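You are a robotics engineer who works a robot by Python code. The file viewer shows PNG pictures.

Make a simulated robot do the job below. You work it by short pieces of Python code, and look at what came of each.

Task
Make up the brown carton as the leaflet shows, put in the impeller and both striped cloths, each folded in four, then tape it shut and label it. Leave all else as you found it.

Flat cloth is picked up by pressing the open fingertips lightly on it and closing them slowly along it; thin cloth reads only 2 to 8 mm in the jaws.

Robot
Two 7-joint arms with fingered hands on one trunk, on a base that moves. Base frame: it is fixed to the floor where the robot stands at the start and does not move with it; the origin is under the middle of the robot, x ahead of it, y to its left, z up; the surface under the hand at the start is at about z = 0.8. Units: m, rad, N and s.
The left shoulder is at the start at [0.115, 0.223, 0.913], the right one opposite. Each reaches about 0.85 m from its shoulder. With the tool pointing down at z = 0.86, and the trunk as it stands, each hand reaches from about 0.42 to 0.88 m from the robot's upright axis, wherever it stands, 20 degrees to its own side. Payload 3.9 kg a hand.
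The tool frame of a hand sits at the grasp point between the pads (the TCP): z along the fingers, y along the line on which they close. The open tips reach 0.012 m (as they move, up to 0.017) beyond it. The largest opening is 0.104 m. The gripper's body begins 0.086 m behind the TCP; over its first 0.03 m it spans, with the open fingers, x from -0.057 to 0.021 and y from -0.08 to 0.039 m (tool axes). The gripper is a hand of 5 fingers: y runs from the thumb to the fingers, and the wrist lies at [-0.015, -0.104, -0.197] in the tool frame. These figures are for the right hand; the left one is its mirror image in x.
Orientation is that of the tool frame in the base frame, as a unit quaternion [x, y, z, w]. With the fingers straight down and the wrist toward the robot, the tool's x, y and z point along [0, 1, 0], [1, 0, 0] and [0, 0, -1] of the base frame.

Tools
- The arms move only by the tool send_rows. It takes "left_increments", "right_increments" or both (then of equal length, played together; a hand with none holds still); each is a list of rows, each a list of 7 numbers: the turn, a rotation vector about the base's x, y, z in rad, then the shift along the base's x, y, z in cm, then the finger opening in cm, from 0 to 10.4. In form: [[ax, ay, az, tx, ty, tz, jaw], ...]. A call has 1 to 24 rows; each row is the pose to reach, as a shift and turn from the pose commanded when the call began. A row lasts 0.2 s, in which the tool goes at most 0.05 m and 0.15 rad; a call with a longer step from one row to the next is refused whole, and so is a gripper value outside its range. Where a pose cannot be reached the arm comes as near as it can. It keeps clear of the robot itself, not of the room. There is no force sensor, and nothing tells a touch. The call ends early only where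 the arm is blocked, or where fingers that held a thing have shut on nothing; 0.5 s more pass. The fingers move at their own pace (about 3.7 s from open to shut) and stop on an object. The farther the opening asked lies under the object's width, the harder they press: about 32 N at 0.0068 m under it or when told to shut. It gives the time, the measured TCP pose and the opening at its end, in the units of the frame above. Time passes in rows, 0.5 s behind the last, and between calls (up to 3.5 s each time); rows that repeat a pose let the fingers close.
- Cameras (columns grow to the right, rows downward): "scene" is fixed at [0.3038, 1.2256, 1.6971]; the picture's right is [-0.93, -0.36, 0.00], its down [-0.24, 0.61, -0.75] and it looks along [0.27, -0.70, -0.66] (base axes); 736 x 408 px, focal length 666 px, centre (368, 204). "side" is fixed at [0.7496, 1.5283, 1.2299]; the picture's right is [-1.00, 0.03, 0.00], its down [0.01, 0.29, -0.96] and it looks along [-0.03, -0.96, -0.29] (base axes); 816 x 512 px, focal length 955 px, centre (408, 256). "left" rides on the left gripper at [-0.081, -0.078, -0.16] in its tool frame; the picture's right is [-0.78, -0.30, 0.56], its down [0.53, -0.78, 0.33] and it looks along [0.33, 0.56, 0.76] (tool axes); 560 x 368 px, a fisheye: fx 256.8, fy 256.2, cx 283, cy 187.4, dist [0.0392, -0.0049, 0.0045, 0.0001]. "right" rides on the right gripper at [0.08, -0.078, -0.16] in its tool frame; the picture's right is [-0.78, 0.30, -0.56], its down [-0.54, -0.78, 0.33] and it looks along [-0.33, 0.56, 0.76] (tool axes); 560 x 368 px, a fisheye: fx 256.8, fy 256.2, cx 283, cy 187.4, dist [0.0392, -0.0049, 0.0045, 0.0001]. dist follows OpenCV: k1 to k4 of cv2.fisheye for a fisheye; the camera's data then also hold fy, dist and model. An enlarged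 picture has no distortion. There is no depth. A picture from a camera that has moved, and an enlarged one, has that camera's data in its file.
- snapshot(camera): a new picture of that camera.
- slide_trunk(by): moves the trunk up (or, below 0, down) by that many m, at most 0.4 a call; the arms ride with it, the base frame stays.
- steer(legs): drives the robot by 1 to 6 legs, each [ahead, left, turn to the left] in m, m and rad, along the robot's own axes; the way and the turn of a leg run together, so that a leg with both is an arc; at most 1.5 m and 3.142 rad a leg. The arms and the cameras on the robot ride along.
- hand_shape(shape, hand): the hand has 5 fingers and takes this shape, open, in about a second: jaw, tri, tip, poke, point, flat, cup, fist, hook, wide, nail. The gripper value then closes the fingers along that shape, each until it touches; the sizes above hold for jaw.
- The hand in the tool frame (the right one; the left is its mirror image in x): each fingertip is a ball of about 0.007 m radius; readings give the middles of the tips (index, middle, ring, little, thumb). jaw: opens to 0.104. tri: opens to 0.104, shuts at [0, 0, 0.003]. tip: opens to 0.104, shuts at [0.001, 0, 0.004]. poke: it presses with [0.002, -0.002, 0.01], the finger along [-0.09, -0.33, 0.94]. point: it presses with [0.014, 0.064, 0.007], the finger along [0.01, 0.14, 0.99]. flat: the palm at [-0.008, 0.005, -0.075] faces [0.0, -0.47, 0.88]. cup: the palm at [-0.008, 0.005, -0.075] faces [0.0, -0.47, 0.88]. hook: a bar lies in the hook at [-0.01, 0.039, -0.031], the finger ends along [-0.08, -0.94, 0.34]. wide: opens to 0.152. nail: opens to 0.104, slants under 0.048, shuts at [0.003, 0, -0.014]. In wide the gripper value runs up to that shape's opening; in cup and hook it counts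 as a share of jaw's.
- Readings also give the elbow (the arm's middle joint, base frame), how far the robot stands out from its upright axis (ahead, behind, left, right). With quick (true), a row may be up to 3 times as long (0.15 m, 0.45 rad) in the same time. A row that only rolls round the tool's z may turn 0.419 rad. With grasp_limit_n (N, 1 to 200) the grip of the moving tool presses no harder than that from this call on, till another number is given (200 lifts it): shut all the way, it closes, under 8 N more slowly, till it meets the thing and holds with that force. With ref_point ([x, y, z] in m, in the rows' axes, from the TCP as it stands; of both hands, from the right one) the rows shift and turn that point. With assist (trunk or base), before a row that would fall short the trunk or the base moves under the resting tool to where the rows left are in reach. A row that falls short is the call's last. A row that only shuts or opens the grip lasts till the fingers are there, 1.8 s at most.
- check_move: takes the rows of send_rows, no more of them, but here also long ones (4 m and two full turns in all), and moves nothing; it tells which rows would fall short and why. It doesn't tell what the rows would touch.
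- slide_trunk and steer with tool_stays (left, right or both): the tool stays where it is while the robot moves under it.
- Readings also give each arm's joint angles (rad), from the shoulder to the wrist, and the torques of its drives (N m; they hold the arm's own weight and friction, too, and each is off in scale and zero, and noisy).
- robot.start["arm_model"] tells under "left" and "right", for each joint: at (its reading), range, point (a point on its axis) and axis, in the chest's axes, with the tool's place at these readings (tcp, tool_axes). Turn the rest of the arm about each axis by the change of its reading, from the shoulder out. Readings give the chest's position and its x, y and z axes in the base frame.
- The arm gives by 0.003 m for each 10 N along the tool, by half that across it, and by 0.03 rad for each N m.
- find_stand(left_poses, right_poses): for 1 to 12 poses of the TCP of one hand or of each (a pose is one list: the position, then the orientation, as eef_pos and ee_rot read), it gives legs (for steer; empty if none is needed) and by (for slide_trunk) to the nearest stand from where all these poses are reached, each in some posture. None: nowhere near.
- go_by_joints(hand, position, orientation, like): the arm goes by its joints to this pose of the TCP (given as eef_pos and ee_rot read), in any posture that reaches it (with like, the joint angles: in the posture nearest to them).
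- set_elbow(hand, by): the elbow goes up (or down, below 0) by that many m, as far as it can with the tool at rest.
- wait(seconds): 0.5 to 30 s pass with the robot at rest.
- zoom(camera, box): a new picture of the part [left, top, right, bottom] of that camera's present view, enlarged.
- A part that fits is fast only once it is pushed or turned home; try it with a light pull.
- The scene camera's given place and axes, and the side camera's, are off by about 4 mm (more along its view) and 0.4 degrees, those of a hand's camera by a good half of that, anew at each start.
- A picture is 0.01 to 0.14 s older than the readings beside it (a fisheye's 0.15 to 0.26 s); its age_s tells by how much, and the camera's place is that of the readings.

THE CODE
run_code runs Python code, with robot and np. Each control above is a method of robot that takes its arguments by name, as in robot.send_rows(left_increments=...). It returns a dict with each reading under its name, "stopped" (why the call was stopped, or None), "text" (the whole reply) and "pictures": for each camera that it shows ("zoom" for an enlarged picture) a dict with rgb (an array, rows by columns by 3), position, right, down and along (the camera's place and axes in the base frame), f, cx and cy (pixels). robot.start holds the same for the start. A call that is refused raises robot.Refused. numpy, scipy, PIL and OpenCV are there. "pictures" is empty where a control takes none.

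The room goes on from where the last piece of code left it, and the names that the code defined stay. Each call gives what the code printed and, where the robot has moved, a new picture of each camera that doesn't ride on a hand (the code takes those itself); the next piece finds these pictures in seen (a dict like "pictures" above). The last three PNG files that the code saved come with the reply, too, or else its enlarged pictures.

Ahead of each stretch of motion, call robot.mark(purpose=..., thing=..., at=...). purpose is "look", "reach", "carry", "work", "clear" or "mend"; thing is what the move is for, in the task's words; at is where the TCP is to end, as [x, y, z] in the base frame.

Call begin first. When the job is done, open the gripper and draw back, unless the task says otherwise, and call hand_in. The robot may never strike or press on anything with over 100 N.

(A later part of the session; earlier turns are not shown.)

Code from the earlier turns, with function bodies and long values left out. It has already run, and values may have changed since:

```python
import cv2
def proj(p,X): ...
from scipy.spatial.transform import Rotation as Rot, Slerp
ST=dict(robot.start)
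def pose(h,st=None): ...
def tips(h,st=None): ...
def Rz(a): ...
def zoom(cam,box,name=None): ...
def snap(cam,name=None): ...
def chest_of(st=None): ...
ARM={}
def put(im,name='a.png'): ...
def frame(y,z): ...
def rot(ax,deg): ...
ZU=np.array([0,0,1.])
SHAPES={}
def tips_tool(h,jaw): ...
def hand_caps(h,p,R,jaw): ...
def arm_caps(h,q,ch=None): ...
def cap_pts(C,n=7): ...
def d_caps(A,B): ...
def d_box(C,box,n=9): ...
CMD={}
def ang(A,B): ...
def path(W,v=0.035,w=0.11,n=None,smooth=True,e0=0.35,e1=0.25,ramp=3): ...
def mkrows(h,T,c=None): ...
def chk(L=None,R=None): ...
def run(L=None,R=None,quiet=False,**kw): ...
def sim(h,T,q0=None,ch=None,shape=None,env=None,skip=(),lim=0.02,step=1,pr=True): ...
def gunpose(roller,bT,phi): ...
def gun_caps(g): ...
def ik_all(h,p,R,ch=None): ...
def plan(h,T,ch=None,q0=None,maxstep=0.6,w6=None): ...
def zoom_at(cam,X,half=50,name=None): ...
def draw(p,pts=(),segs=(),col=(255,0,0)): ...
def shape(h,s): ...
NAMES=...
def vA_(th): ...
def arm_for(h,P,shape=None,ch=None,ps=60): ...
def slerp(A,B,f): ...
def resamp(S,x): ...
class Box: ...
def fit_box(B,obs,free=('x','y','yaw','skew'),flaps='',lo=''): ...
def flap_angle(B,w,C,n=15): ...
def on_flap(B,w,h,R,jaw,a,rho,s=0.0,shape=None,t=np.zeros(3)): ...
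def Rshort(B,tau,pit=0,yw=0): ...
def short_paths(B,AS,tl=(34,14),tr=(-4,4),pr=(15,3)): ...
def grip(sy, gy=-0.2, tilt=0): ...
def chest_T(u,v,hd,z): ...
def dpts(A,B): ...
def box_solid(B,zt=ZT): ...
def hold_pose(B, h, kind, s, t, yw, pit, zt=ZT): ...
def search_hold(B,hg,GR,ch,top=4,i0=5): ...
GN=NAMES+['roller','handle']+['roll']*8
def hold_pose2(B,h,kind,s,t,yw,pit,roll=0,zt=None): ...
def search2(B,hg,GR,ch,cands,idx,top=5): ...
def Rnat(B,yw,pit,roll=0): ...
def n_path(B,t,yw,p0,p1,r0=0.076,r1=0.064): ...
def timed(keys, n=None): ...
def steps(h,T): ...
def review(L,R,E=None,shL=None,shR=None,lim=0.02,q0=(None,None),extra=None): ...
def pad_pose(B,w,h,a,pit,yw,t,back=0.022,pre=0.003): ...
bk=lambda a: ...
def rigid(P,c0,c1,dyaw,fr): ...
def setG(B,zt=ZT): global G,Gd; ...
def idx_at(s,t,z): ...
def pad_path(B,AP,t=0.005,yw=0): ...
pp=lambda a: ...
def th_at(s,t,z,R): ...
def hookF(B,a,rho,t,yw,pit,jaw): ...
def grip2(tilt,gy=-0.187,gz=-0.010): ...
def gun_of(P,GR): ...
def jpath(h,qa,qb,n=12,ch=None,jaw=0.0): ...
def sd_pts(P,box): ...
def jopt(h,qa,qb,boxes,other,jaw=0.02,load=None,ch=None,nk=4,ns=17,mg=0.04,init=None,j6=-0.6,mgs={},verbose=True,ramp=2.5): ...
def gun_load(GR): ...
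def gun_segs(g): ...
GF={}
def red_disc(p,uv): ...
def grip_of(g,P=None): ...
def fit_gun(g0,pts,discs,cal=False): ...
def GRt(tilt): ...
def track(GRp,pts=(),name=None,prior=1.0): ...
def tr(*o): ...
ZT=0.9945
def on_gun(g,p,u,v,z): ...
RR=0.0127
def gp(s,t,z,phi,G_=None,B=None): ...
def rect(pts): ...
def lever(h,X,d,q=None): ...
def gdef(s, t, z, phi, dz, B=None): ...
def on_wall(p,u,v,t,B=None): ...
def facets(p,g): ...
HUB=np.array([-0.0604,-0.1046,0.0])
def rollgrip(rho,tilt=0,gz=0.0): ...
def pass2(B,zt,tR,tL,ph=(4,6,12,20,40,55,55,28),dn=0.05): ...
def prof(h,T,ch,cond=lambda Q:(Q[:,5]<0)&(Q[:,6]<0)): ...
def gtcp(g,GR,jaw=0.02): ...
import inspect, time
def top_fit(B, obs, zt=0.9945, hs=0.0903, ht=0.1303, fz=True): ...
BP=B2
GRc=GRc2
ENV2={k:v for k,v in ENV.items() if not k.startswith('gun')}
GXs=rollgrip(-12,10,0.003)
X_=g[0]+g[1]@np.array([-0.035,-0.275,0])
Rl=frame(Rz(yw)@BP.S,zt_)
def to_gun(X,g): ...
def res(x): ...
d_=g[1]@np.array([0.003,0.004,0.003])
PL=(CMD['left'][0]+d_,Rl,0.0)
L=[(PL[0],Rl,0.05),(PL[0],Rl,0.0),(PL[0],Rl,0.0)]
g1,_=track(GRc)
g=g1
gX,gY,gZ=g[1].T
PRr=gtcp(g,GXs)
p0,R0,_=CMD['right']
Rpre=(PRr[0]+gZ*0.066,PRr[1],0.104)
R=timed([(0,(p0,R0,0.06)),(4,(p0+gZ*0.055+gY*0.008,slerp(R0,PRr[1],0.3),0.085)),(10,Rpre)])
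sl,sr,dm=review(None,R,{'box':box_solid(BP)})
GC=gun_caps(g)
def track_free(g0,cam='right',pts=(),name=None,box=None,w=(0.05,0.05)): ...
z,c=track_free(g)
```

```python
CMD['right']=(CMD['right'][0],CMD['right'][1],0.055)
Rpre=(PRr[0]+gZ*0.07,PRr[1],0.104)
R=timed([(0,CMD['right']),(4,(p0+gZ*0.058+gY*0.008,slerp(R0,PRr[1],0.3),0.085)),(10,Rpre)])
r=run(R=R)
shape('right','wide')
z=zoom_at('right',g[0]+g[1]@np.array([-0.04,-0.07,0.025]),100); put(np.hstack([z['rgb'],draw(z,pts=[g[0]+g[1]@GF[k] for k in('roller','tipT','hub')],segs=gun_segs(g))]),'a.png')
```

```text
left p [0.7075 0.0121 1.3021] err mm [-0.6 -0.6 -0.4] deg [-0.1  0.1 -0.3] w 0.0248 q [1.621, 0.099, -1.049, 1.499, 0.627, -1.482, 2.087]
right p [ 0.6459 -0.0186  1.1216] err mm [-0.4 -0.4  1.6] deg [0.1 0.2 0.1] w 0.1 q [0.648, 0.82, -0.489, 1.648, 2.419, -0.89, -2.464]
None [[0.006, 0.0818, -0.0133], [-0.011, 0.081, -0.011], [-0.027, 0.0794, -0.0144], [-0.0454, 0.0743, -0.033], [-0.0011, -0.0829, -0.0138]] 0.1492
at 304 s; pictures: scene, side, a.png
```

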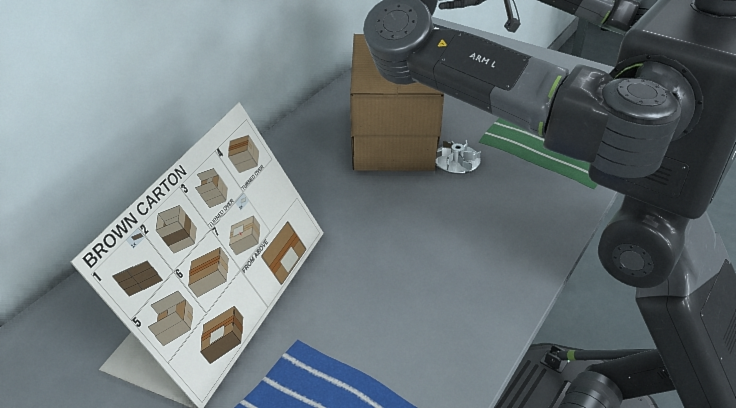

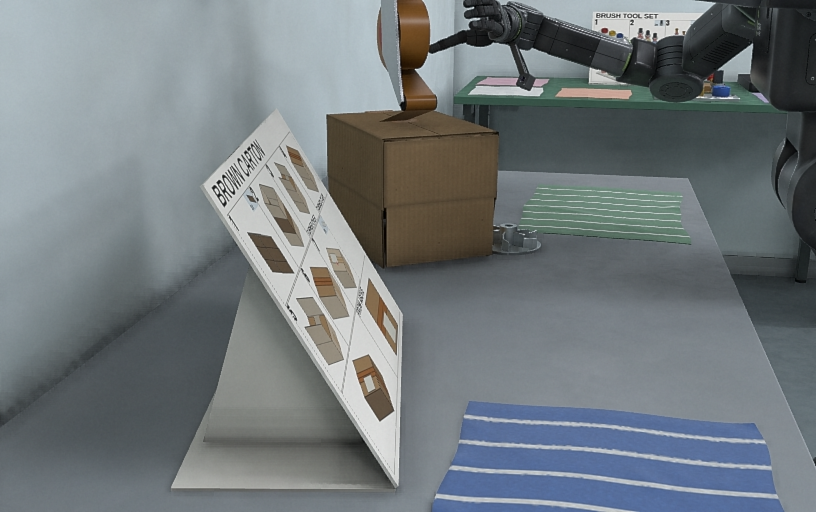

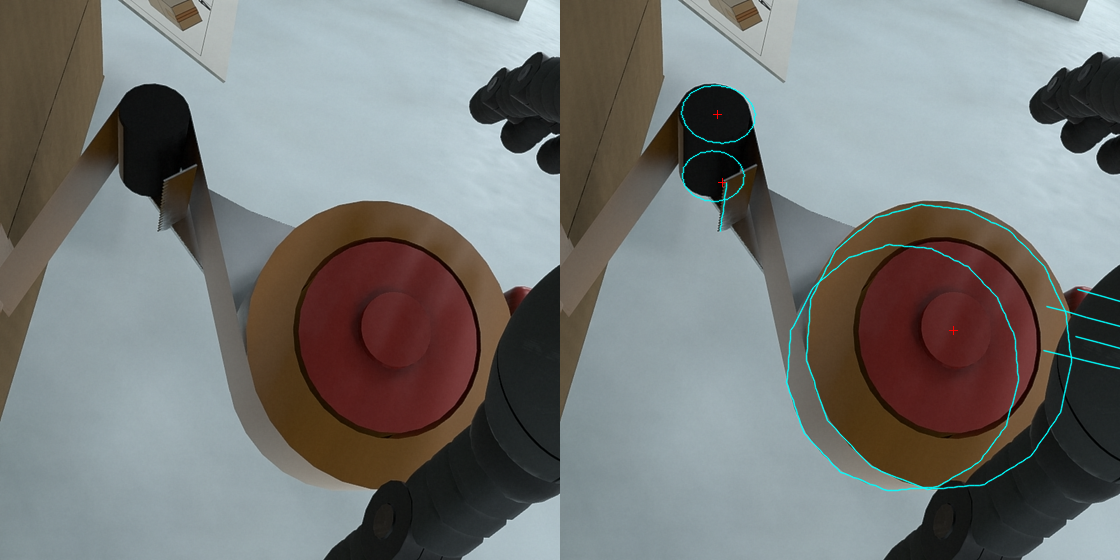

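```python
c=red_disc(z,(440,330))
g2=fit_gun(g,[(z,'roller',155,113),(z,'hub',395,329),(z,'tipT',163,181),(z,'tipB',158,230),(z,'root',195,166)],[(z,c)])
print(BP.inv(g2[0]),Rot.from_matrix(g2[1]@g[1].T).as_rotvec(degrees=True),(g2[0]+g2[1]@HUB)-(g[0]+g[1]@HUB))
PRr=gtcp(g2,GXs)
tw=SHAPES['wide']; print((((PRr[0]+tw@PRr[1].T)-g2[0])@g2[1]-HUB).round(4))
tj=tips_tool('right',0.104); tt=(((PRr[0]+tj@PRr[1].T)-g2[0])@g2[1]-HUB); print(tt.round(4),np.hypot(tt[:,0],tt[:,1]),np.degrees(np.arctan2(tt[:,1],tt[:,0])))
print(ARM['right']['rg'])
import inspect
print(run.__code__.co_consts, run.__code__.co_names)
```

```text
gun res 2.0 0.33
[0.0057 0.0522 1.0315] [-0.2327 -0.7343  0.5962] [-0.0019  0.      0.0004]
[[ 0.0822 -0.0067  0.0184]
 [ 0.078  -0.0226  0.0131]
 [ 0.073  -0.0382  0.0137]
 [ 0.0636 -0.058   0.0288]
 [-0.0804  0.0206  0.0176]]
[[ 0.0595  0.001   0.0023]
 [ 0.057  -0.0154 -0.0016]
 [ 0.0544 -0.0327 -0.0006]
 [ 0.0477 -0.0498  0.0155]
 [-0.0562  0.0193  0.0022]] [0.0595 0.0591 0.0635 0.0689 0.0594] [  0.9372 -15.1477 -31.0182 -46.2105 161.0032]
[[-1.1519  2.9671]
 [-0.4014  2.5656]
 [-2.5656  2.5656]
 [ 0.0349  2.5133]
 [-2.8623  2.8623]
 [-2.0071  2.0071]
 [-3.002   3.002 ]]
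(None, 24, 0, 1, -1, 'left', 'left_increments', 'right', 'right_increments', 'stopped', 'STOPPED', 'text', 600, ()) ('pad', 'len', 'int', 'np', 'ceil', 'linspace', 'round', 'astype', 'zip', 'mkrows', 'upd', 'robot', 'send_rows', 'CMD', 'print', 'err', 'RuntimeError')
at 304 s; pictures: none, as the robot has not moved
```

```python
PRr=gtcp(g2,rollgrip(-12,10,0.001))
R=timed([(0,CMD['right']),(6,(PRr[0],PRr[1],0.135))])
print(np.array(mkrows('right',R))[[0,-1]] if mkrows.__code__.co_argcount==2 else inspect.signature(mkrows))
assert abs(np.array(mkrows('right',R))[-1][-1]-13.5)<0.01
robot.mark(purpose='mend',thing='tape gun',at=PRr[0].tolist())
r=run(R=R+[(PRr[0],PRr[1],0.095)]*2,grasp_limit_n=200)
tt=((tips('right')-g2[0])@g2[1]-HUB); print(tt.round(4),np.hypot(tt[:,0],tt[:,1]))
z=zoom_at('right',g2[0]+g2[1]@np.array([-0.04,-0.06,0.025]),120); put(np.hstack([z['rgb'],draw(z,pts=[g2[0]+g2[1]@GF[k] for k in('roller','tipT','hub')],segs=gun_segs(g2))]),'a.png')
```

```text
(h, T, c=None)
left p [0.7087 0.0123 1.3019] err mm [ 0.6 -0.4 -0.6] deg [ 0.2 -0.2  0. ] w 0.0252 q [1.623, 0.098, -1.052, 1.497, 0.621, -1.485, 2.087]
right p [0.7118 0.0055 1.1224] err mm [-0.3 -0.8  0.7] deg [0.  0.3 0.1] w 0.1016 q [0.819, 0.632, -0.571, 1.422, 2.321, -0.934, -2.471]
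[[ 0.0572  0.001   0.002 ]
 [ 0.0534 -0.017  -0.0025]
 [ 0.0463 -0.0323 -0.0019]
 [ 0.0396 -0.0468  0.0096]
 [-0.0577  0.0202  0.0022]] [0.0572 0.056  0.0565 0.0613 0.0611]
at 307 s; pictures: scene, side, a.png
```

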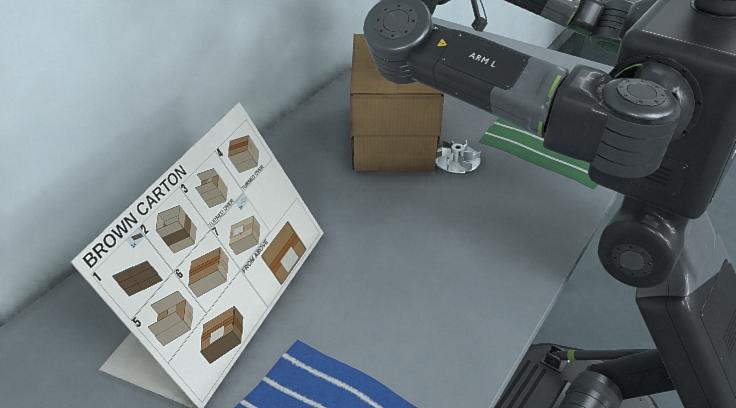

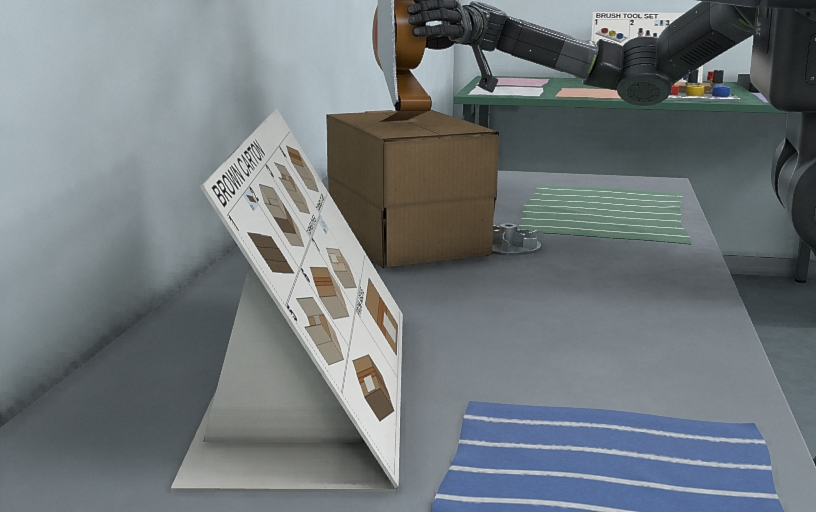

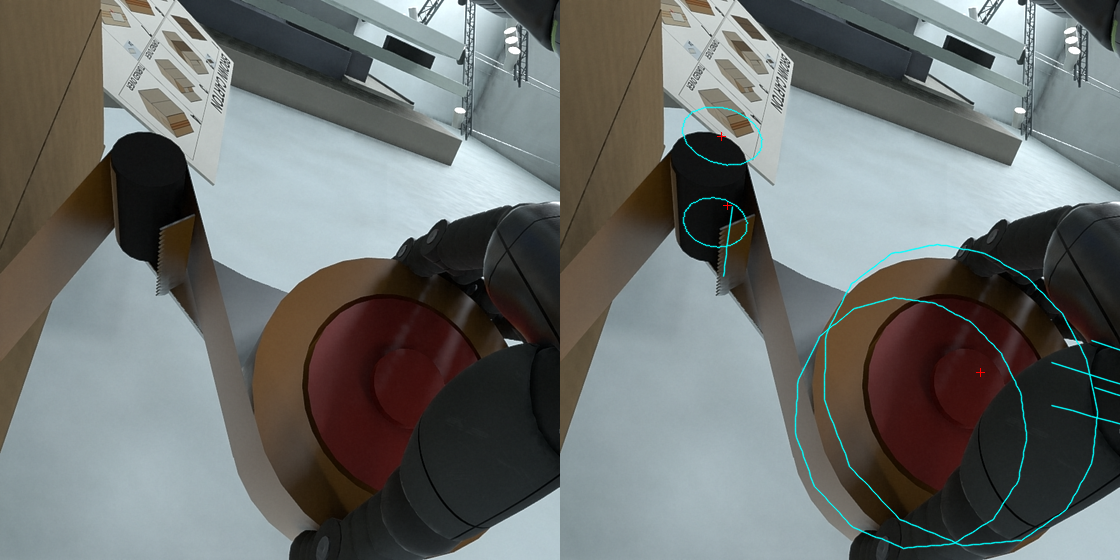

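```python
pl_,Rl,_=CMD['left']
L=[(pl_,Rl,0.0),(pl_,Rl,0.06),(pl_,Rl,0.06),(pl_,Rl,0.06),(pl_,Rl,0.06),(pl_,Rl,0.06)]+path([(pl_,Rl,0.06),(pl_-Rl[:,2]*0.06+BP.T*0.03,Rl,0.06)],n=4)
R=[(PRr[0],PRr[1],0.088)]*len(L)
robot.mark(purpose='clear',thing='tape gun',at=L[-1][0].tolist())
r=run(L=L,R=R,grasp_limit_n=200)
z=zoom_at('right',g2[0]+g2[1]@np.array([-0.03,-0.04,0.025]),90); put(np.hstack([z['rgb'],draw(z,pts=[g2[0]+g2[1]@GF[k] for k in('roller','tipT','hub')],segs=gun_segs(g2))]),'a.png')
zs=zoom_at('side',g2[0]+[0,0,0.03],60,'b.png')
```

```text
left p [0.6829 0.0878 1.3379] err mm [-0.3  0.   1. ] deg [ 0.  -0.1 -0.1] w 0.06 q [1.66, 0.269, -0.962, 1.73, 0.75, -1.623, 2.084]
right p [0.7114 0.006  1.1228] err mm [-0.7 -0.3  1.1] deg [0.  0.4 0.2] w 0.0932 q [0.827, 0.642, -0.59, 1.422, 2.344, -0.927, -2.48]
at 311 s; pictures: scene, side, a.png, b.png
```

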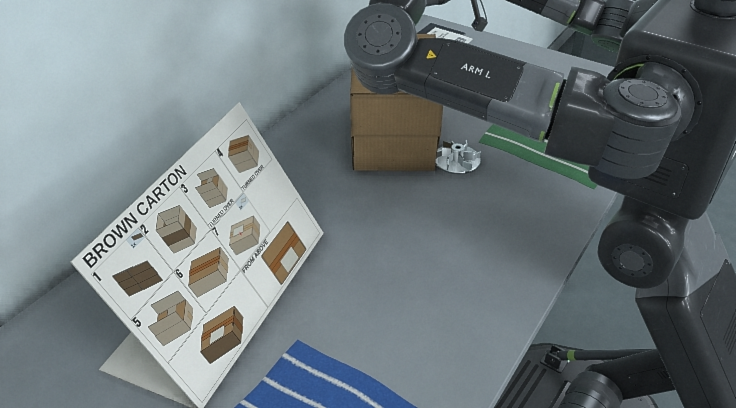

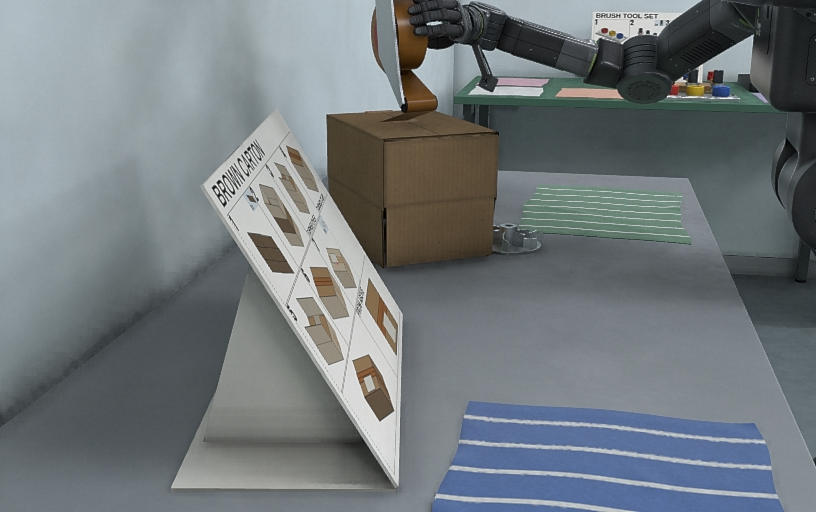

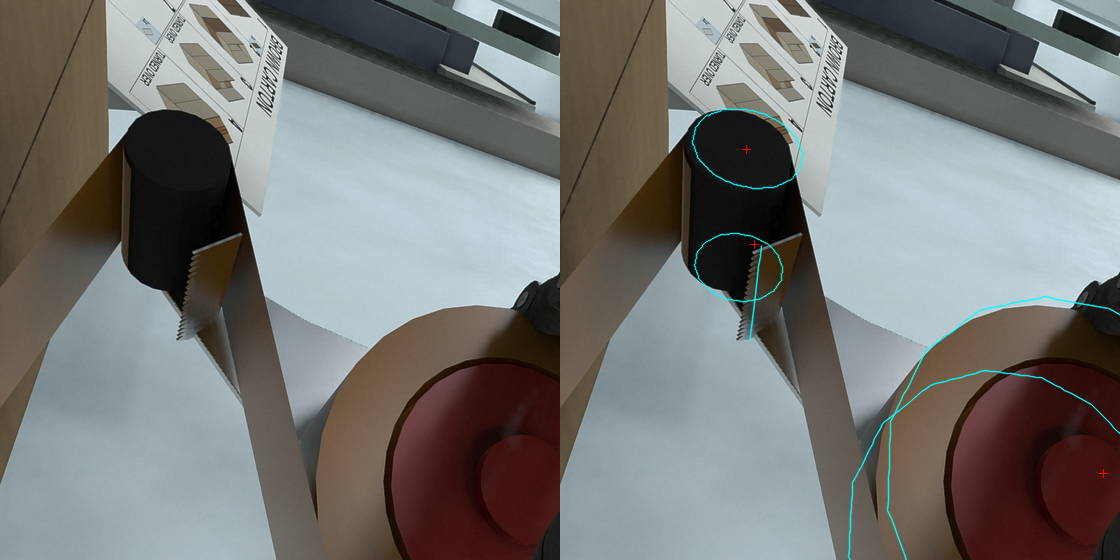

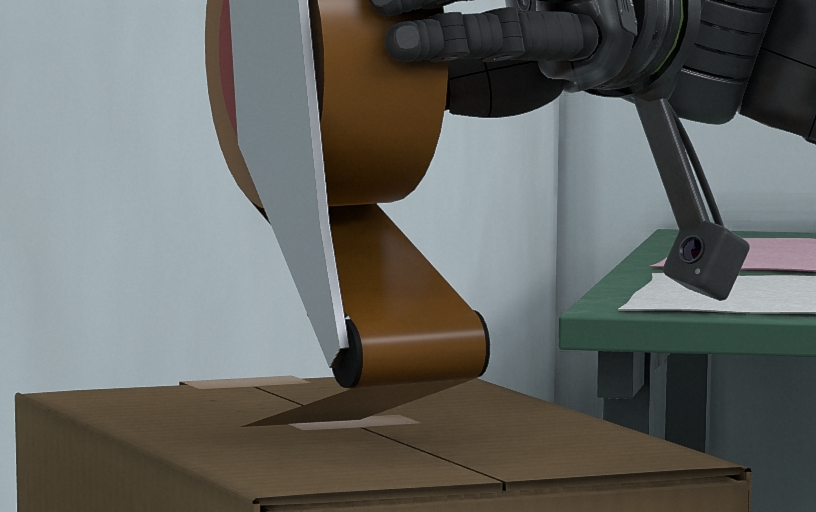

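```python
GF['rollerB']=np.array([0,0,-0.0262])
def arc_disc(p,uv,keep):
    im=np.asarray(p['rgb']).astype(float); R_,G_,B_=im[...,0],im[...,1],im[...,2]
    m=((R_>1.7*G_)&(B_>0.72*G_)&(R_>40)).astype(np.uint8); m=cv2.morphologyEx(m,cv2.MORPH_OPEN,np.ones((3,3),np.uint8))
    n,lab=cv2.connectedComponents(m); ys,xs=np.nonzero(m); k=np.argmin((xs-uv[0])**2+(ys-uv[1])**2); mm=(lab==lab[ys[k],xs[k]]).astype(np.uint8)
    c=max(cv2.findContours(mm,cv2.RETR_EXTERNAL,cv2.CHAIN_APPROX_NONE)[0],key=len)[:,0].astype(float); c=c[keep(c)]; return c[::max(1,len(c)//40)]
c=arc_disc(z,(430,450),lambda c:(c[:,0]<550)&(c[:,1]<552)&((c[:,0]<450)|(c[:,1]<400)))
g3=fit_gun(g2,[(z,'roller',177,150),(z,'tipT',193,252),(z,'tipB',178,339),(z,'root',241,235),(zs,'rollerB',347,352),(zs,'roller',474,343)],[(z,c)])
GR=grip_of(g3); print(BP.inv(g3[0]),(g3[1].T@Rz(BP.yaw)).round(3))
tt=((tips('right')-g3[0])@g3[1]-HUB); print(tt.round(4),np.hypot(tt[:,0],tt[:,1]))
im=draw(z,pts=[g3[0]+g3[1]@GF[k] for k in('roller','tipT','hub')],segs=gun_segs(g3))
for q in c: cv2.circle(im,(int(q[0]),int(q[1])),2,(0,255,0),-1)
put(im,'a.png'); put(draw(zs,segs=gun_segs(g3)),'b.png')
```

```text
gun res 2.3 1.41
grip pos [-0.056  -0.0996  0.0065] rot xyz [  7.6   2.5 -12.4]
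[0.0024 0.0493 1.0302] [[-0.053  0.992  0.114]
 [-0.01   0.113 -0.993]
 [-0.999 -0.053  0.004]]
[[ 0.062   0.0001  0.0031]
 [ 0.0592 -0.0165 -0.0002]
 [ 0.0527 -0.0318 -0.0003]
 [ 0.0419 -0.0479  0.0126]
 [-0.0553  0.0206  0.0087]] [0.062  0.0614 0.0616 0.0636 0.059 ]
at 311 s; pictures: a.png, b.png
```

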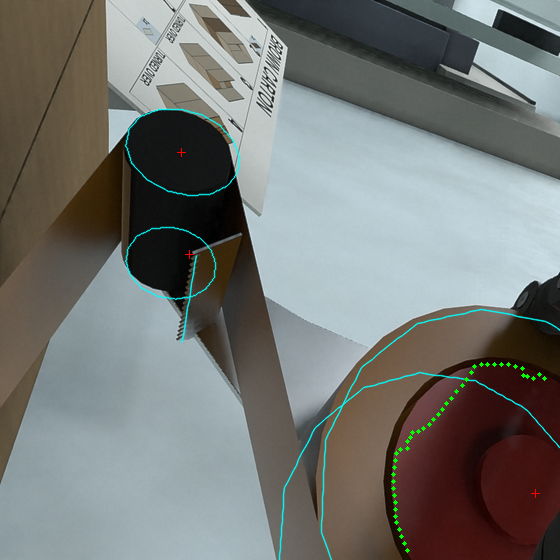

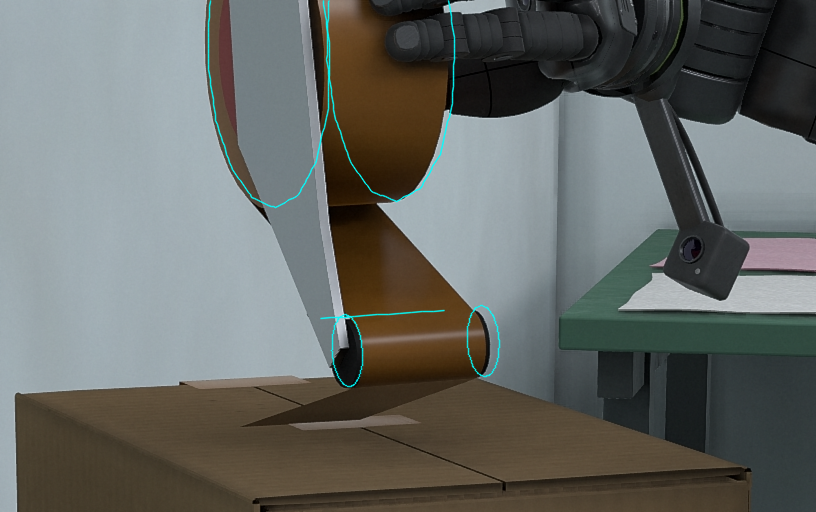

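```python
c=np.array([(392,480),(398,440),(415,403),(445,375),(481,364),(520,367),(555,380),(396,515),(408,550)],float)
g3=fit_gun(g2,[(z,'roller',177,150),(z,'tipT',193,252),(z,'tipB',178,339),(z,'root',241,235),(z,'hub',528,484),(zs,'rollerB',347,352),(zs,'roller',472,343)],[(z,c)])
GR=grip_of(g3); print(BP.inv(g3[0]),(g3[1].T@Rz(BP.yaw)).round(3))
tt=((tips('right')-g3[0])@g3[1]-HUB); print(tt.round(4),np.hypot(tt[:,0],tt[:,1]))
im=draw(z,pts=[g3[0]+g3[1]@GF[k] for k in('roller','tipT','hub')],segs=gun_segs(g3))
put(im,'a.png'); put(draw(zs,segs=gun_segs(g3)),'b.png')
```

```text
gun res 1.6 0.59
grip pos [-0.0588 -0.1001  0.0089] rot xyz [  8.    3.  -12.6]
[0.0051 0.052  1.0298] [[-0.061  0.992  0.109]
 [-0.001  0.109 -0.994]
 [-0.998 -0.06  -0.006]]
[[ 0.0592 -0.0006  0.005 ]
 [ 0.0562 -0.0171  0.0015]
 [ 0.0497 -0.0324  0.0014]
 [ 0.0389 -0.0486  0.0142]
 [-0.058   0.0204  0.0117]] [0.0592 0.0588 0.0593 0.0622 0.0615]
at 311 s; pictures: a.png, b.png
```

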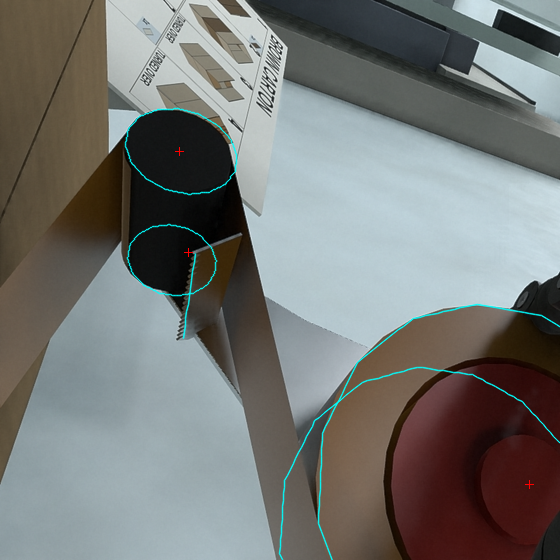

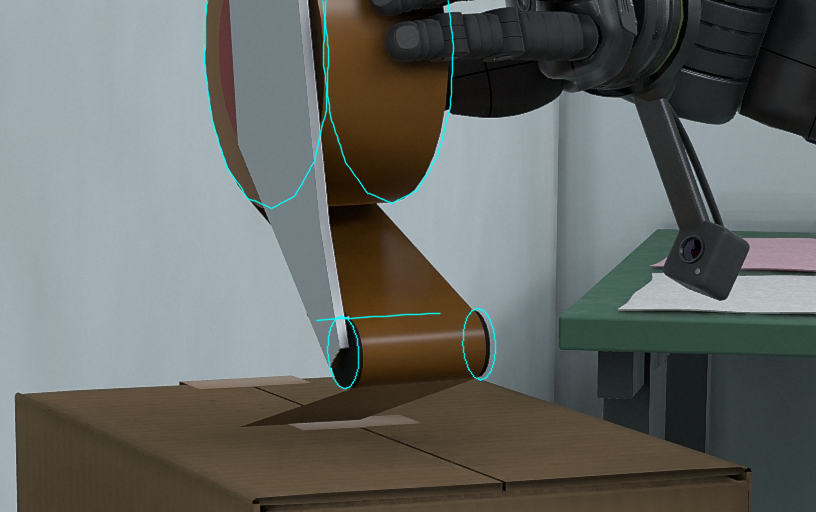

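```python
tR,tL=-0.1303,0.1303
def passk(B,zt,tR,tL,t0=None,ph=(8,9,14,22,40,55,55,28),dn=0.05):
    G_=pass2(B,zt,tR,tL,ph,dn)
    return G_[2:] if t0 else G_
Gk=passk(BP,ZT,tR,tL,t0=True)
Tk=[gtcp(g_,GR,0.088) for g_ in Gk]
Td=path(Tk,n=30,smooth=False)
for zc in (1.228,1.18,1.14,1.10,1.06):
    ch=chest_T(0.116,0.302,-3.4,zc)
    Q,m=plan('right',Td,ch,w6=-1); print(zc,m)
    if Q is not None: print('   ',np.array(Q)[[0,10,20,25,29]].round(2).tolist())
print(chest_of()[0], chest_T(0.116,0.302,-3.4,1.228)[0])
```

```text
1.228 margin 0.30 swivel 24..42
    [[0.98, 0.47, -0.19, 0.98, 1.82, -1.41, -2.7], [0.76, 0.57, -0.49, 1.83, 1.52, -1.0, -2.26], [0.67, 0.39, -0.82, 2.13, 0.73, -1.08, -2.01], [0.61, 0.47, -0.69, 2.04, 1.07, -0.9, -2.06], [0.59, 0.49, -0.63, 1.98, 1.27, -0.83, -2.11]]
1.18 margin 0.32 swivel 48..48
    [[1.15, 0.69, -0.63, 1.06, 2.21, -1.21, -2.68], [0.94, 0.65, -0.58, 1.87, 1.58, -0.96, -2.13], [0.86, 0.41, -0.85, 2.19, 0.79, -1.15, -1.86], [0.8, 0.52, -0.74, 2.11, 1.08, -0.92, -1.88], [0.77, 0.56, -0.69, 2.05, 1.27, -0.82, -1.92]]
1.14 margin 0.30 swivel 48..48
    [[1.24, 0.71, -0.65, 1.1, 2.22, -1.21, -2.59], [1.06, 0.66, -0.58, 1.88, 1.59, -1.0, -2.04], [0.97, 0.38, -0.81, 2.21, 0.85, -1.25, -1.81], [0.91, 0.51, -0.71, 2.14, 1.11, -1.0, -1.8], [0.88, 0.56, -0.67, 2.09, 1.27, -0.89, -1.82]]
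1.1 margin 0.32 swivel 48..54
    [[1.34, 0.71, -0.69, 1.07, 2.23, -1.23, -2.53], [1.17, 0.65, -0.6, 1.85, 1.62, -1.04, -1.98], [1.14, 0.41, -0.85, 2.19, 0.95, -1.25, -1.71], [1.08, 0.55, -0.78, 2.13, 1.18, -0.98, -1.69], [1.05, 0.61, -0.75, 2.08, 1.32, -0.86, -1.71]]
1.06 margin 0.35 swivel 48..54
    [[1.45, 0.71, -0.73, 1.03, 2.24, -1.25, -2.49], [1.29, 0.64, -0.61, 1.8, 1.66, -1.07, -1.94], [1.25, 0.38, -0.8, 2.16, 1.02, -1.31, -1.69], [1.19, 0.53, -0.76, 2.1, 1.24, -1.04, -1.65], [1.16, 0.6, -0.74, 2.06, 1.37, -0.91, -1.65]]
[0.1511 0.2767 1.2281] [0.1517 0.2777 1.228 ]
at 311 s; pictures: none, as the robot has not moved
```

```python
Gd=[gun_of(P,GR) for P in Td]
idx=list(range(0,30,2))+[29]
cands=[('jaw',pit,s,t,yw,roll) for pit in (30,45,60) for s in (0.072,) for t in (-0.02,0.03,0.07,0.10) for yw in (-120,-105,-90,-70) for roll in (-20,0,-35)]
import itertools
t0=time.time()
for zc in (1.228,1.12):
    search2(BP,'right',GR,chest_T(0.116,0.302,-3.4,zc),cands,idx,top=4); print(time.time()-t0)
```

```text
margin 0.30 swivel 24..42
   (0.036, 'jaw', 60, 0.072, 0.1, -105, -20, 48, 0.41) 0.036 ('idx2', 'roller', 7) {'leaflet': 0.037}
   (0.033, 'jaw', 45, 0.072, 0.1, -105, -20, 24, 0.64) 0.033 ('cam', 'handle', 10) {'leaflet': 0.04}
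   (0.031, 'jaw', 30, 0.072, 0.1, -105, -20, 84, 0.34) 0.031 ('idx2', 'roller', 6) {}
   (0.031, 'jaw', 60, 0.072, 0.1, -105, 0, 108, 0.51) 0.031 ('idx2', 'roller', 7) {'leaflet': 0.044}
2.7436091899871826
margin 0.31 swivel 48..48
   (0.036, 'jaw', 60, 0.072, 0.1, -105, -20, 102, 0.49) 0.036 ('idx2', 'roller', 7) {'leaflet': 0.039}
   (0.033, 'jaw', 45, 0.072, 0.1, -105, -20, 48, 0.9) 0.033 ('cam', 'handle', 10) {'leaflet': 0.037}
   (0.033, 'jaw', 60, 0.072, 0.03, -120, -20, 24, 0.51) 0.033 ('idx2', 'roller', 4) {'leaflet': 0.038, 'gunroll': 0.043}
   (0.031, 'jaw', 30, 0.072, 0.1, -105, -20, 84, 0.42) 0.031 ('idx2', 'roller', 6) {}
5.816057443618774
at 311 s; pictures: none, as the robot has not moved
```

```python
for zc in (1.228,1.17,1.12):
  for t_ in (0.03,0.06):
    cands=[('jaw',pit,s,t_,yw,roll) for pit in (35,45,55,65) for s in (0.070,) for yw in (-135,-125,-115,-105,-95) for roll in (-10,-20,-30)]
    print(zc,t_,end=' '); search2(BP,'right',GR,chest_T(0.116,0.302,-3.4,zc),cands,idx,top=3)
```

```text
1.228 0.03 margin 0.30 swivel 24..42
   (0.032, 'jaw', 65, 0.07, 0.03, -115, -20, 36, 0.41) 0.032 ('idx2', 'roller', 4) {'leaflet': 0.042}
   (0.03, 'jaw', 65, 0.07, 0.03, -115, -10, 36, 0.41) 0.03 ('idx2', 'roller', 4) {'leaflet': 0.042}
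   (0.028, 'jaw', 55, 0.07, 0.03, -115, -10, 48, 0.41) 0.028 ('idx2', 'roller', 4) {'leaflet': 0.049}
1.228 0.06 margin 0.30 swivel 24..42
   (0.029, 'jaw', 45, 0.07, 0.06, -115, -20, 24, 0.52) 0.029 ('idx2', 'roller', 5) {'leaflet': 0.034}
   (0.029, 'jaw', 55, 0.07, 0.06, -115, -10, 36, 0.62) 0.029 ('idx2', 'roller', 5) {'leaflet': 0.029}
   (0.027, 'jaw', 45, 0.07, 0.06, -115, -10, 24, 0.54) 0.027 ('idx2', 'roller', 5) {'leaflet': 0.041}
1.17 0.03 margin 0.32 swivel 48..48
   (0.032, 'jaw', 65, 0.07, 0.03, -115, -20, 102, 0.34) 0.032 ('idx2', 'roller', 4) {'leaflet': 0.039}
   (0.031, 'jaw', 65, 0.07, 0.03, -125, -20, 48, 0.24) 0.031 ('idx2', 'roller', 4) {'leaflet': 0.037}
   (0.03, 'jaw', 55, 0.07, 0.03, -115, -20, 59, 0.25) 0.03 ('idx2', 'roller', 4) {'leaflet': 0.047}
1.17 0.06 margin 0.32 swivel 48..48
   (0.029, 'jaw', 45, 0.07, 0.06, -115, -20, 24, 0.56) 0.029 ('idx2', 'roller', 5) {'leaflet': 0.033}
   (0.028, 'jaw', 55, 0.07, 0.06, -115, -10, 48, 0.53) 0.029 ('idx2', 'roller', 5) {'leaflet': 0.028}
   (0.027, 'jaw', 35, 0.07, 0.06, -115, -20, 72, 0.41) 0.027 ('idx2', 'roller', 5) {'leaflet': 0.049}
1.12 0.03 margin 0.31 swivel 48..48
   (0.032, 'jaw', 65, 0.07, 0.03, -115, -20, 108, 0.48) 0.032 ('idx2', 'roller', 4) {'leaflet': 0.039}
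   (0.031, 'jaw', 65, 0.07, 0.03, -125, -20, 48, 0.28) 0.031 ('idx2', 'roller', 4) {'leaflet': 0.033}
   (0.03, 'jaw', 55, 0.07, 0.03, -115, -20, 59, 0.3) 0.03 ('idx2', 'roller', 4) {'leaflet': 0.044}
1.12 0.06 margin 0.31 swivel 48..48
   (0.029, 'jaw', 45, 0.07, 0.06, -115, -20, 24, 0.57) 0.029 ('idx2', 'roller', 5) {'leaflet': 0.033, 'gunroll': 0.043}
   (0.029, 'jaw', 55, 0.07, 0.06, -115, -10, 108, 0.24) 0.029 ('idx2', 'roller', 5) {'leaflet': 0.034}
   (0.027, 'jaw', 35, 0.07, 0.06, -115, -20, 72, 0.43) 0.027 ('idx2', 'roller', 5) {'leaflet': 0.049}
at 311 s; pictures: none, as the robot has not moved
```

```python
ENV=ENV2.copy()
PH=hold_pose2(BP,'left','jaw',0.071,0.04,-114,55,-12)
print(PH[0],PH[1].round(2)); print(BP.inv(PH[0]+tips_tool('left',0.0)@PH[1].T).round(4))
Qs,ms,el_,ps=ik_all('left',PH[0],PH[1]); RC=[hand_caps('right',*P)+gun_caps(g_) for P,g_ in zip(Td,Gd)]
for k in np.where(Qs[:,5]<0)[0][::2]:
    A=hand_caps('left',PH[0],PH[1],0.0)+arm_caps('left',Qs[k],chest_of())
    print(int(ps[k]),ms[k].round(2),Qs[k].round(2),el_[k].round(2),[(NAMES[i],round(d_box([a],ENV['leaflet']),3)) for i,a in enumerate(A) if d_box([a],ENV['leaflet'])<0.07],round(min(d_caps(A,C) for C in RC[::2]),3), round(min(d_caps(A[15:],C) for C in RC[::2]),3))
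print(ST['left_joint angles'])
```

```text
[0.7588 0.0832 1.0106] [[ 0.98  0.14 -0.16]
 [-0.05 -0.58 -0.81]
 [-0.21  0.8  -0.56]]
[[0.064  0.0328 1.0152]
 [0.0792 0.026  1.0117]
 [0.0952 0.0219 1.0114]
 [0.1138 0.0231 1.0166]
 [0.071  0.04   1.0025]]
0 0.36 [ 0.91 -0.04 -0.03  0.71  1.6  -1.3  -1.33] [0.5  0.4  1.04] [('wrist', np.float64(0.041)), ('fore', np.float64(0.047))] 0.03 0.03
12 0.43 [ 0.92  0.03 -0.23  0.71  1.79 -1.23 -1.34] [0.51 0.42 1.04] [('wrist', np.float64(0.041)), ('fore', np.float64(0.047))] 0.032 0.037
24 0.5 [ 0.95  0.1  -0.42  0.71  2.   -1.15 -1.36] [0.52 0.43 1.05] [('wrist', np.float64(0.041)), ('fore', np.float64(0.047))] 0.032 0.041
36 0.56 [ 0.98  0.16 -0.63  0.71  2.21 -1.09 -1.4 ] [0.53 0.45 1.06] [('wrist', np.float64(0.041)), ('fore', np.float64(0.047))] 0.032 0.045
48 0.43 [ 1.03  0.21 -0.83  0.71  2.44 -1.03 -1.46] [0.53 0.46 1.07] [('wrist', np.float64(0.042)), ('fore', np.float64(0.047))] 0.032 0.046
59 0.19 [ 1.09  0.25 -1.04  0.71  2.67 -0.99 -1.54] [0.54 0.47 1.08] [('wrist', np.float64(0.042)), ('fore', np.float64(0.047))] 0.032 0.045
102 0.11 [ 1.33  0.29 -1.8   0.71 -2.75 -0.98 -1.85] [0.56 0.47 1.14] [('wrist', np.float64(0.045)), ('fore', np.float64(0.047))] 0.032 0.033
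114 0.35 [ 1.4   0.26 -2.02  0.71 -2.51 -1.02 -1.93] [0.57 0.46 1.16] [('wrist', np.float64(0.045)), ('fore', np.float64(0.047))] 0.028 0.028
126 0.33 [ 1.46  0.23 -2.23  0.71 -2.29 -1.07 -1.99] [0.57 0.45 1.18] [('wrist', np.float64(0.044)), ('fore', np.float64(0.047))] 0.018 0.018
138 0.13 [ 1.51  0.18 -2.44  0.71 -2.07 -1.13 -2.04] [0.57 0.44 1.19] [('wrist', np.float64(0.044)), ('fore', np.float64(0.046))] 0.004 0.004
[1.66, 0.269, -0.962, 1.73, 0.75, -1.623, 2.084]
at 311 s; pictures: none, as the robot has not moved
```

```python
JG=0.088
def gq(t,z,phi,s=0.0,B=None): B=B or BP; return gtcp(gunpose(B.P(s,t,z),B.T,phi),GR,JG)
def gex(T): return [gun_caps(gun_of(P,GR)) for P in T]
zr_=ZT+RR
TOP=path([gq(-0.118,zr_,16),gq(0,zr_,26),gq(0.105,zr_,48)],n=20,smooth=False)
WALL=path([gq(0.105,zr_,48),gq(tL+RR*0.7,ZT+RR*0.6,55),gq(tL+RR,ZT-0.05,55),gq(tL+RR,ZT-0.05,30)],n=14,smooth=False)
def rcaps(T,w6=-1):
    Q,m=plan('right',T,None,w6=w6); print(m); return [hand_caps('right',*P)+arm_caps('right',q,chest_of())+e for P,q,e in zip(T,Q,gex(T))]
RT,RW=rcaps(TOP),rcaps(WALL)
RPw=np.vstack([cap_pts(C,5) for C in RW[::2]+RW[-1:]])
out=[]
for t_ in (-0.07,-0.04,-0.01):
  for yw in (-30,-15,0,15):
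    for pit in (0,15,-15):
      for rl in (0,-15,15):
        R_=Rz(yw)@rot(BP.S,rl)@rot(BP.T,-pit)@frame(BP.S,-ZU); tp=tips_tool('left',0.05); k=(tp@R_.T)[:,2].argmin()
        P=(BP.P(0,t_,ZT+0.007)-ZU*(tp@R_.T)[k,2],R_,0.05); a=arm_for('left',P,ps=70)
        if a is None: continue
        out.append((round(dpts(cap_pts(a[2],5),RPw),3),round(a[1],2),t_,yw,pit,rl))
out=[o for o in out if o[1]>0.25]; out.sort(key=lambda o:-o[0]); print(*out[:14],sep='\n')
```

```text
margin 0.31 swivel 24..42
margin 0.36 swivel 54..54
(np.float64(-0.027), np.float64(0.26), -0.04, -15, 0, -15)
(np.float64(-0.028), np.float64(0.27), -0.01, 0, 0, -15)
(np.float64(-0.03), np.float64(0.28), -0.01, -30, 0, 0)
(np.float64(-0.032), np.float64(0.31), -0.01, 0, -15, -15)
(np.float64(-0.035), np.float64(0.27), -0.07, -30, 15, -15)
(np.float64(-0.035), np.float64(0.44), -0.01, -30, 0, -15)
(np.float64(-0.036), np.float64(0.34), -0.04, -30, 0, -15)
(np.float64(-0.036), np.float64(0.35), -0.01, -15, -15, -15)
(np.float64(-0.037), np.float64(0.36), -0.04, -30, 15, -15)
(np.float64(-0.037), np.float64(0.36), -0.01, -15, 0, -15)
(np.float64(-0.038), np.float64(0.37), -0.01, -30, -15, -15)
(np.float64(-0.043), np.float64(0.45), -0.01, -30, 15, -15)
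(np.float64(-0.044), np.float64(0.32), -0.01, -30, 15, 0)
(np.float64(-0.048), np.float64(0.33), -0.01, -15, 15, -15)
at 311 s; pictures: none, as the robot has not moved
```

```python
def worst(A,RC):
    best=[]
    for k,C in enumerate(RC):
        for i,a in enumerate(A):
            for j,b in enumerate(C):
                if np.linalg.norm(a[0]-b[0])<0.6: best.append((round(float(dpts(cap_pts([a],6),cap_pts([b],6))),3),NAMES[i],GN[j],k))
    best.sort(); o=[];seen_=set()
    for b in best:
        if b[1:3] not in seen_: seen_.add(b[1:3]); o.append(b)
    return o[:5]
for t_,yw,pit,rl in [(-0.01,-30,0,0),(-0.01,0,0,0),(-0.04,-15,0,-15),(0.0,-15,15,0)]:
    R_=Rz(yw)@rot(BP.S,rl)@rot(BP.T,-pit)@frame(BP.S,-ZU); P=(BP.P(0,t_,ZT+0.01),R_,0.05); s_=ik_all('left',P[0],P[1])
    if s_ is None: print('none'); continue
    Qs,ms,el_,ps=s_
    for k in np.where((Qs[:,5]<0)&(ms>0.1))[0][::4]:
        A=hand_caps('left',*P)+arm_caps('left',Qs[k],chest_of())
        print(t_,yw,pit,rl,int(ps[k]),ms[k].round(2),Qs[k].round(2),BP.inv(A[15][0]).round(2),BP.inv(el_[k]).round(2),worst(A,[RW[0],RW[5],RW[9],RW[-1]])[:3])
print([ (n,BP.inv(c[0]).round(2),BP.inv(c[1]).round(2),c[2]) for n,c in zip(GN,RW[9]) if n in('cam','wrist','fore','elbow','handle','flange')])
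```

```text
-0.01 -30 0 0 36 0.13 [ 1.12 -0.27 -0.83  1.04  0.13 -1.6   0.93] [-0.07  0.06  1.21] [-0.09  0.34  1.1 ] [(-0.041, 'fore', 'palm3', 0), (-0.032, 'fore', 'palm2', 0), (-0.031, 'fore', 'lit1', 0)]
-0.01 -30 0 0 59 0.24 [ 1.29 -0.16 -1.16  1.04  0.49 -1.53  1.14] [-0.07  0.06  1.21] [-0.06  0.35  1.14] [(-0.022, 'fore', 'palm3', 0), (-0.019, 'elbow', 'handle', 1), (-0.018, 'fore', 'lit1', 0)]
-0.01 -30 0 0 84 0.29 [ 1.49 -0.11 -1.5   1.04  0.83 -1.4   1.31] [-0.07  0.05  1.21] [-0.04  0.36  1.2 ] [(-0.014, 'elbow', 'handle', 1), (-0.01, 'fore', 'handle', 0), (-0.002, 'fore', 'flange', 0)]
-0.01 -30 0 0 108 0.27 [ 1.69 -0.13 -1.85  1.04  1.16 -1.22  1.43] [-0.07  0.05  1.21] [-0.04  0.35  1.26] [(-0.004, 'elbow', 'handle', 0), (-0.001, 'wrist', 'flange', 0), (0.0, 'fore', 'handle', 0)]
-0.01 -30 0 0 132 0.18 [ 1.87 -0.22 -2.19  1.04  1.5  -1.01  1.48] [-0.07  0.05  1.21] [-0.07  0.34  1.31] [(-0.002, 'wrist', 'flange', 0), (0.002, 'fore', 'flange', 0), (0.012, 'wrist', 'wrist', 0)]
-0.04 -15 0 -15 36 0.12 [ 1.12 -0.28 -0.84  1.    0.12 -1.5   1.31] [-0.07  0.05  1.2 ] [-0.1   0.34  1.1 ] [(-0.041, 'fore', 'palm3', 0), (-0.038, 'fore', 'palm2', 0), (-0.031, 'fore', 'lit1', 0)]
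-0.04 -15 0 -15 59 0.22 [ 1.28 -0.18 -1.17  1.    0.46 -1.44  1.51] [-0.07  0.05  1.2 ] [-0.06  0.35  1.14] [(-0.027, 'fore', 'palm3', 0), (-0.026, 'fore', 'lit1', 0), (-0.018, 'fore', 'th1', 0)]
-0.04 -15 0 -15 84 0.27 [ 1.47 -0.13 -1.52  1.    0.79 -1.32  1.68] [-0.07  0.05  1.2 ] [-0.04  0.35  1.19] [(-0.013, 'elbow', 'handle', 1), (-0.01, 'fore', 'palm3', 0), (-0.009, 'fore', 'th1', 0)]
-0.04 -15 0 -15 108 0.24 [ 1.66 -0.16 -1.86  1.    1.12 -1.15  1.8 ] [-0.07  0.04  1.2 ] [-0.05  0.35  1.25] [(-0.006, 'elbow', 'handle', 0), (-0.003, 'fore', 'flange', 0), (0.001, 'wrist', 'flange', 0)]
-0.04 -15 0 -15 132 0.16 [ 1.84 -0.24 -2.2   1.    1.45 -0.95  1.87] [-0.07  0.04  1.2 ] [-0.07  0.33  1.3 ] [(-0.004, 'fore', 'flange', 0), (0.001, 'wrist', 'flange', 0), (0.009, 'fore', 'palm3', 0)]
0.0 -15 15 0 42 0.12 [ 1.07 -0.28 -1.    1.12 -0.14 -1.7   1.26] [-0.13  0.06  1.18] [-0.11  0.34  1.08] [(-0.054, 'fore', 'flange', 1), (-0.041, 'fore', 'palm1', 0), (-0.04, 'wrist', 'wrist', 3)]
0.0 -15 15 0 66 0.21 [ 1.27 -0.19 -1.31  1.12  0.24 -1.69  1.49] [-0.13  0.05  1.18] [-0.07  0.35  1.13] [(-0.053, 'fore', 'flange', 0), (-0.051, 'fore', 'palm3', 0), (-0.046, 'fore', 'palm2', 0)]
0.0 -15 15 0 90 0.23 [ 1.48 -0.17 -1.64  1.12  0.6  -1.6   1.7 ] [-0.13  0.05  1.18] [-0.05  0.34  1.2 ] [(-0.054, 'fore', 'flange', 0), (-0.044, 'fore', 'palm3', 0), (-0.042, 'wrist', 'wrist', 2)]
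0.0 -15 15 0 114 0.18 [ 1.69 -0.22 -1.96  1.12  0.95 -1.44  1.87] [-0.13  0.05  1.18] [-0.07  0.33  1.26] [(-0.054, 'fore', 'flange', 0), (-0.041, 'wrist', 'wrist', 2), (-0.038, 'wrist', 'flange', 3)]
[('flange', array([-0.15,  0.13,  1.11]), array([-0.17,  0.12,  1.12]), 0.038), ('cam', array([-0.19,  0.07,  1.04]), array([-0.18,  0.09,  1.09]), 0.02), ('wrist', array([-0.22,  0.11,  1.14]), array([-0.2 ,  0.08,  1.14]), 0.046), ('fore', array([-0.46, -0.02,  1.03]), array([-0.21,  0.1 ,  1.14]), 0.045), ('elbow', array([-0.46, -0.01,  1.01]), array([-0.47, -0.03,  1.04]), 0.058), ('handle', array([-0.  ,  0.23,  1.1 ]), array([-0.  ,  0.3 ,  1.18]), 0.014)]
at 311 s; pictures: none, as the robot has not moved
```

```python
def rows_from(PRs,jaw0,jaw1,v=0.035,w=0.125,n=None):
    S=[(p,R_,j) for (p,R_),j in zip(PRs,np.linspace(jaw0,jaw1,len(PRs)))]
    c=np.r_[0,np.cumsum([max(np.linalg.norm(a[0]-b[0])/v,ang(a[1],b[1])/w)+1e-6 for a,b in zip(S,S[1:])])]
    n=n or int(np.ceil(c[-1]+2)); x=np.arange(1,n+1); sp=np.minimum(1,np.minimum(x,n+1-x)/2.5); u=np.cumsum(sp)/sp.sum()*c[-1]
    return resamp(S,np.interp(u,c,np.arange(len(S))))
PHpre=(PH[0]+[0,0,0.03],PH[1],0.0)
Qs,ms,el_,ps=ik_all('left',PHpre[0],PHpre[1]); k=np.where(Qs[:,5]<0)[0]; k=k[np.abs(ps[k]-30).argmin()]; qb=Qs[k]; print(qb.round(2),ms[k])
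Ps=gq(-0.118,zr_+0.02,16)
a=arm_for('right',Ps,ps=30)
other=a[2]+gun_caps(gun_of(Ps,GR))
bx={'box':box_solid(BP),'leaflet':ENV['leaflet'],'wall':ENV['wall']}
PRs,Q=jopt('left',np.array(ST['left_joint angles']),qb,bx,other,jaw=0.03,mg=0.05)
L=rows_from(PRs,0.06,0.0); print(len(L))
R=timed([(0,CMD['right']),(9,Ps)],len(L))
sl,sr,dm=review(L,R,{'box':box_solid(BP)},extra=gex(R))
print(np.array([BP.inv(p[0]) for p in L[::3]]).round(3))
print(chk(L,R))
```

```text
[ 0.97  0.15 -0.52  0.8   2.07 -1.1  -1.28] 0.5515834763565746
cost 0.57 {'box': 0.043, 'leaflet': 0.069} margin 0.38 J6max -1.10
21
left n 21 ikerr 0.0000 margin 0.46 q [ 0.93  0.06 -0.27  0.8   1.81 -1.19 -1.24] {}
right n 21 ikerr 0.0002 margin 0.34 q [ 1.    0.44 -0.11  1.    1.72 -1.46 -2.66] {}
 arms (0.062, 'idx2', 'handle') row 1
 chest 0.236 steps (np.float64(0.018), np.float64(0.116)) (np.float64(0.022), np.float64(0.065))
  left {}
  right {'box': (0.019, 2)}
[[0.001 0.069 1.334]
 [0.009 0.065 1.297]
 [0.017 0.062 1.257]
 [0.026 0.06  1.212]
 [0.037 0.056 1.165]
 [0.051 0.05  1.114]
 [0.064 0.041 1.062]]
check 21 rows: every row is in reach
left fingertips at the last pose, as now bent (base frame): [[0.757, 0.059, 1.07], [0.774, 0.058, 1.066], [0.791, 0.059, 1.066], [0.807, 0.068, 1.071], [0.753, 0.103, 1.009]]
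right fingertips at the last pose, as now bent (base frame): [[0.732, -0.064, 1.13], [0.735, -0.061, 1.147], [0.736, -0.063, 1.163], [0.725, -0.073, 1.181], [0.768, -0.177, 1.142]]
every row is in reach
left fingertips at the last pose, as now bent (base frame): [[0.757, 0.059, 1.07], [0.774, 0.058, 1.066], [0.791, 0.059, 1.066], [0.807, 0.068, 1.071], [0.753, 0.103, 1.009]]
right fingertips at the last pose, as now bent (base frame): [[0.732, -0.064, 1.13], [0.735, -0.061, 1.147], [0.736, -0.063, 1.163], [0.725, -0.073, 1.181], [0.768, -0.177, 1.142]]
at 311 s; pictures: scene, side
```

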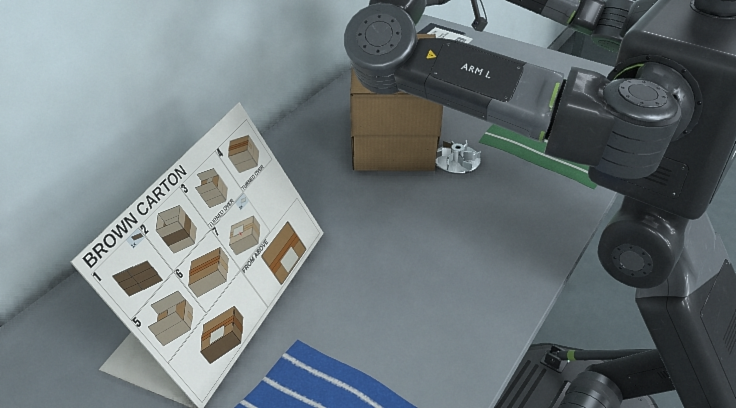

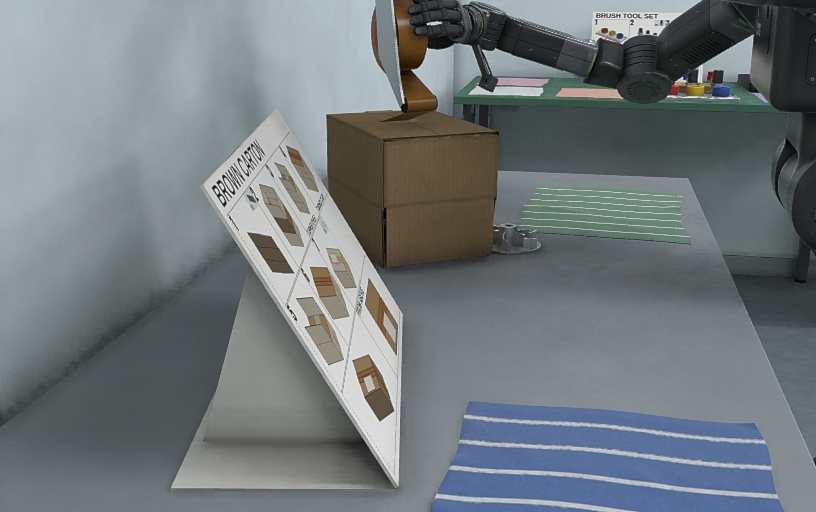

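```python
robot.mark(purpose='work',thing='tape gun',at=Ps[0].tolist())
r=run(L=L,R=R)
def gunview(name='a.png',GR_=None):
    g_=gun_of(pose('right'),GR_ or GR); z=zoom('right',GBOX); put(np.hstack([z['rgb'],draw(z,pts=[g_[0]+g_[1]@GF[k] for k in('roller','tipT','hub')],segs=gun_segs(g_))]),name); return z,g_
b_=snap('right'); uv=proj(b_,gun_of(pose('right'),GR)[0]+gun_of(pose('right'),GR)[1]@np.array([-0.03,-0.03,0.025])); print(uv)
GBOX=[int(uv[0]-100),int(uv[1]-100),int(uv[0]+100),int(uv[1]+100)]; print(GBOX)
z,g_=gunview()
zs=zoom_at('side',BP.P(0,0,1.02),70,'b.png')
```

```text
left p [0.7582 0.0831 1.041 ] err mm [-0.6 -0.1  0.4] deg [ 0.1 -0.1  0.1] w 0.0 q [0.934, 0.113, -0.396, 0.84, 1.932, -1.133, -1.239]
right p [ 0.7485 -0.1185  1.1413] err mm [-0.7 -0.8  1.7] deg [ 0.1  0.2 -0.2] w 0.0932 q [1.091, 0.67, -0.62, 1.028, 2.197, -1.218, -2.744]
[204.0867 157.5985]
[104, 57, 304, 257]
at 316 s; pictures: scene, side, a.png, b.png
```

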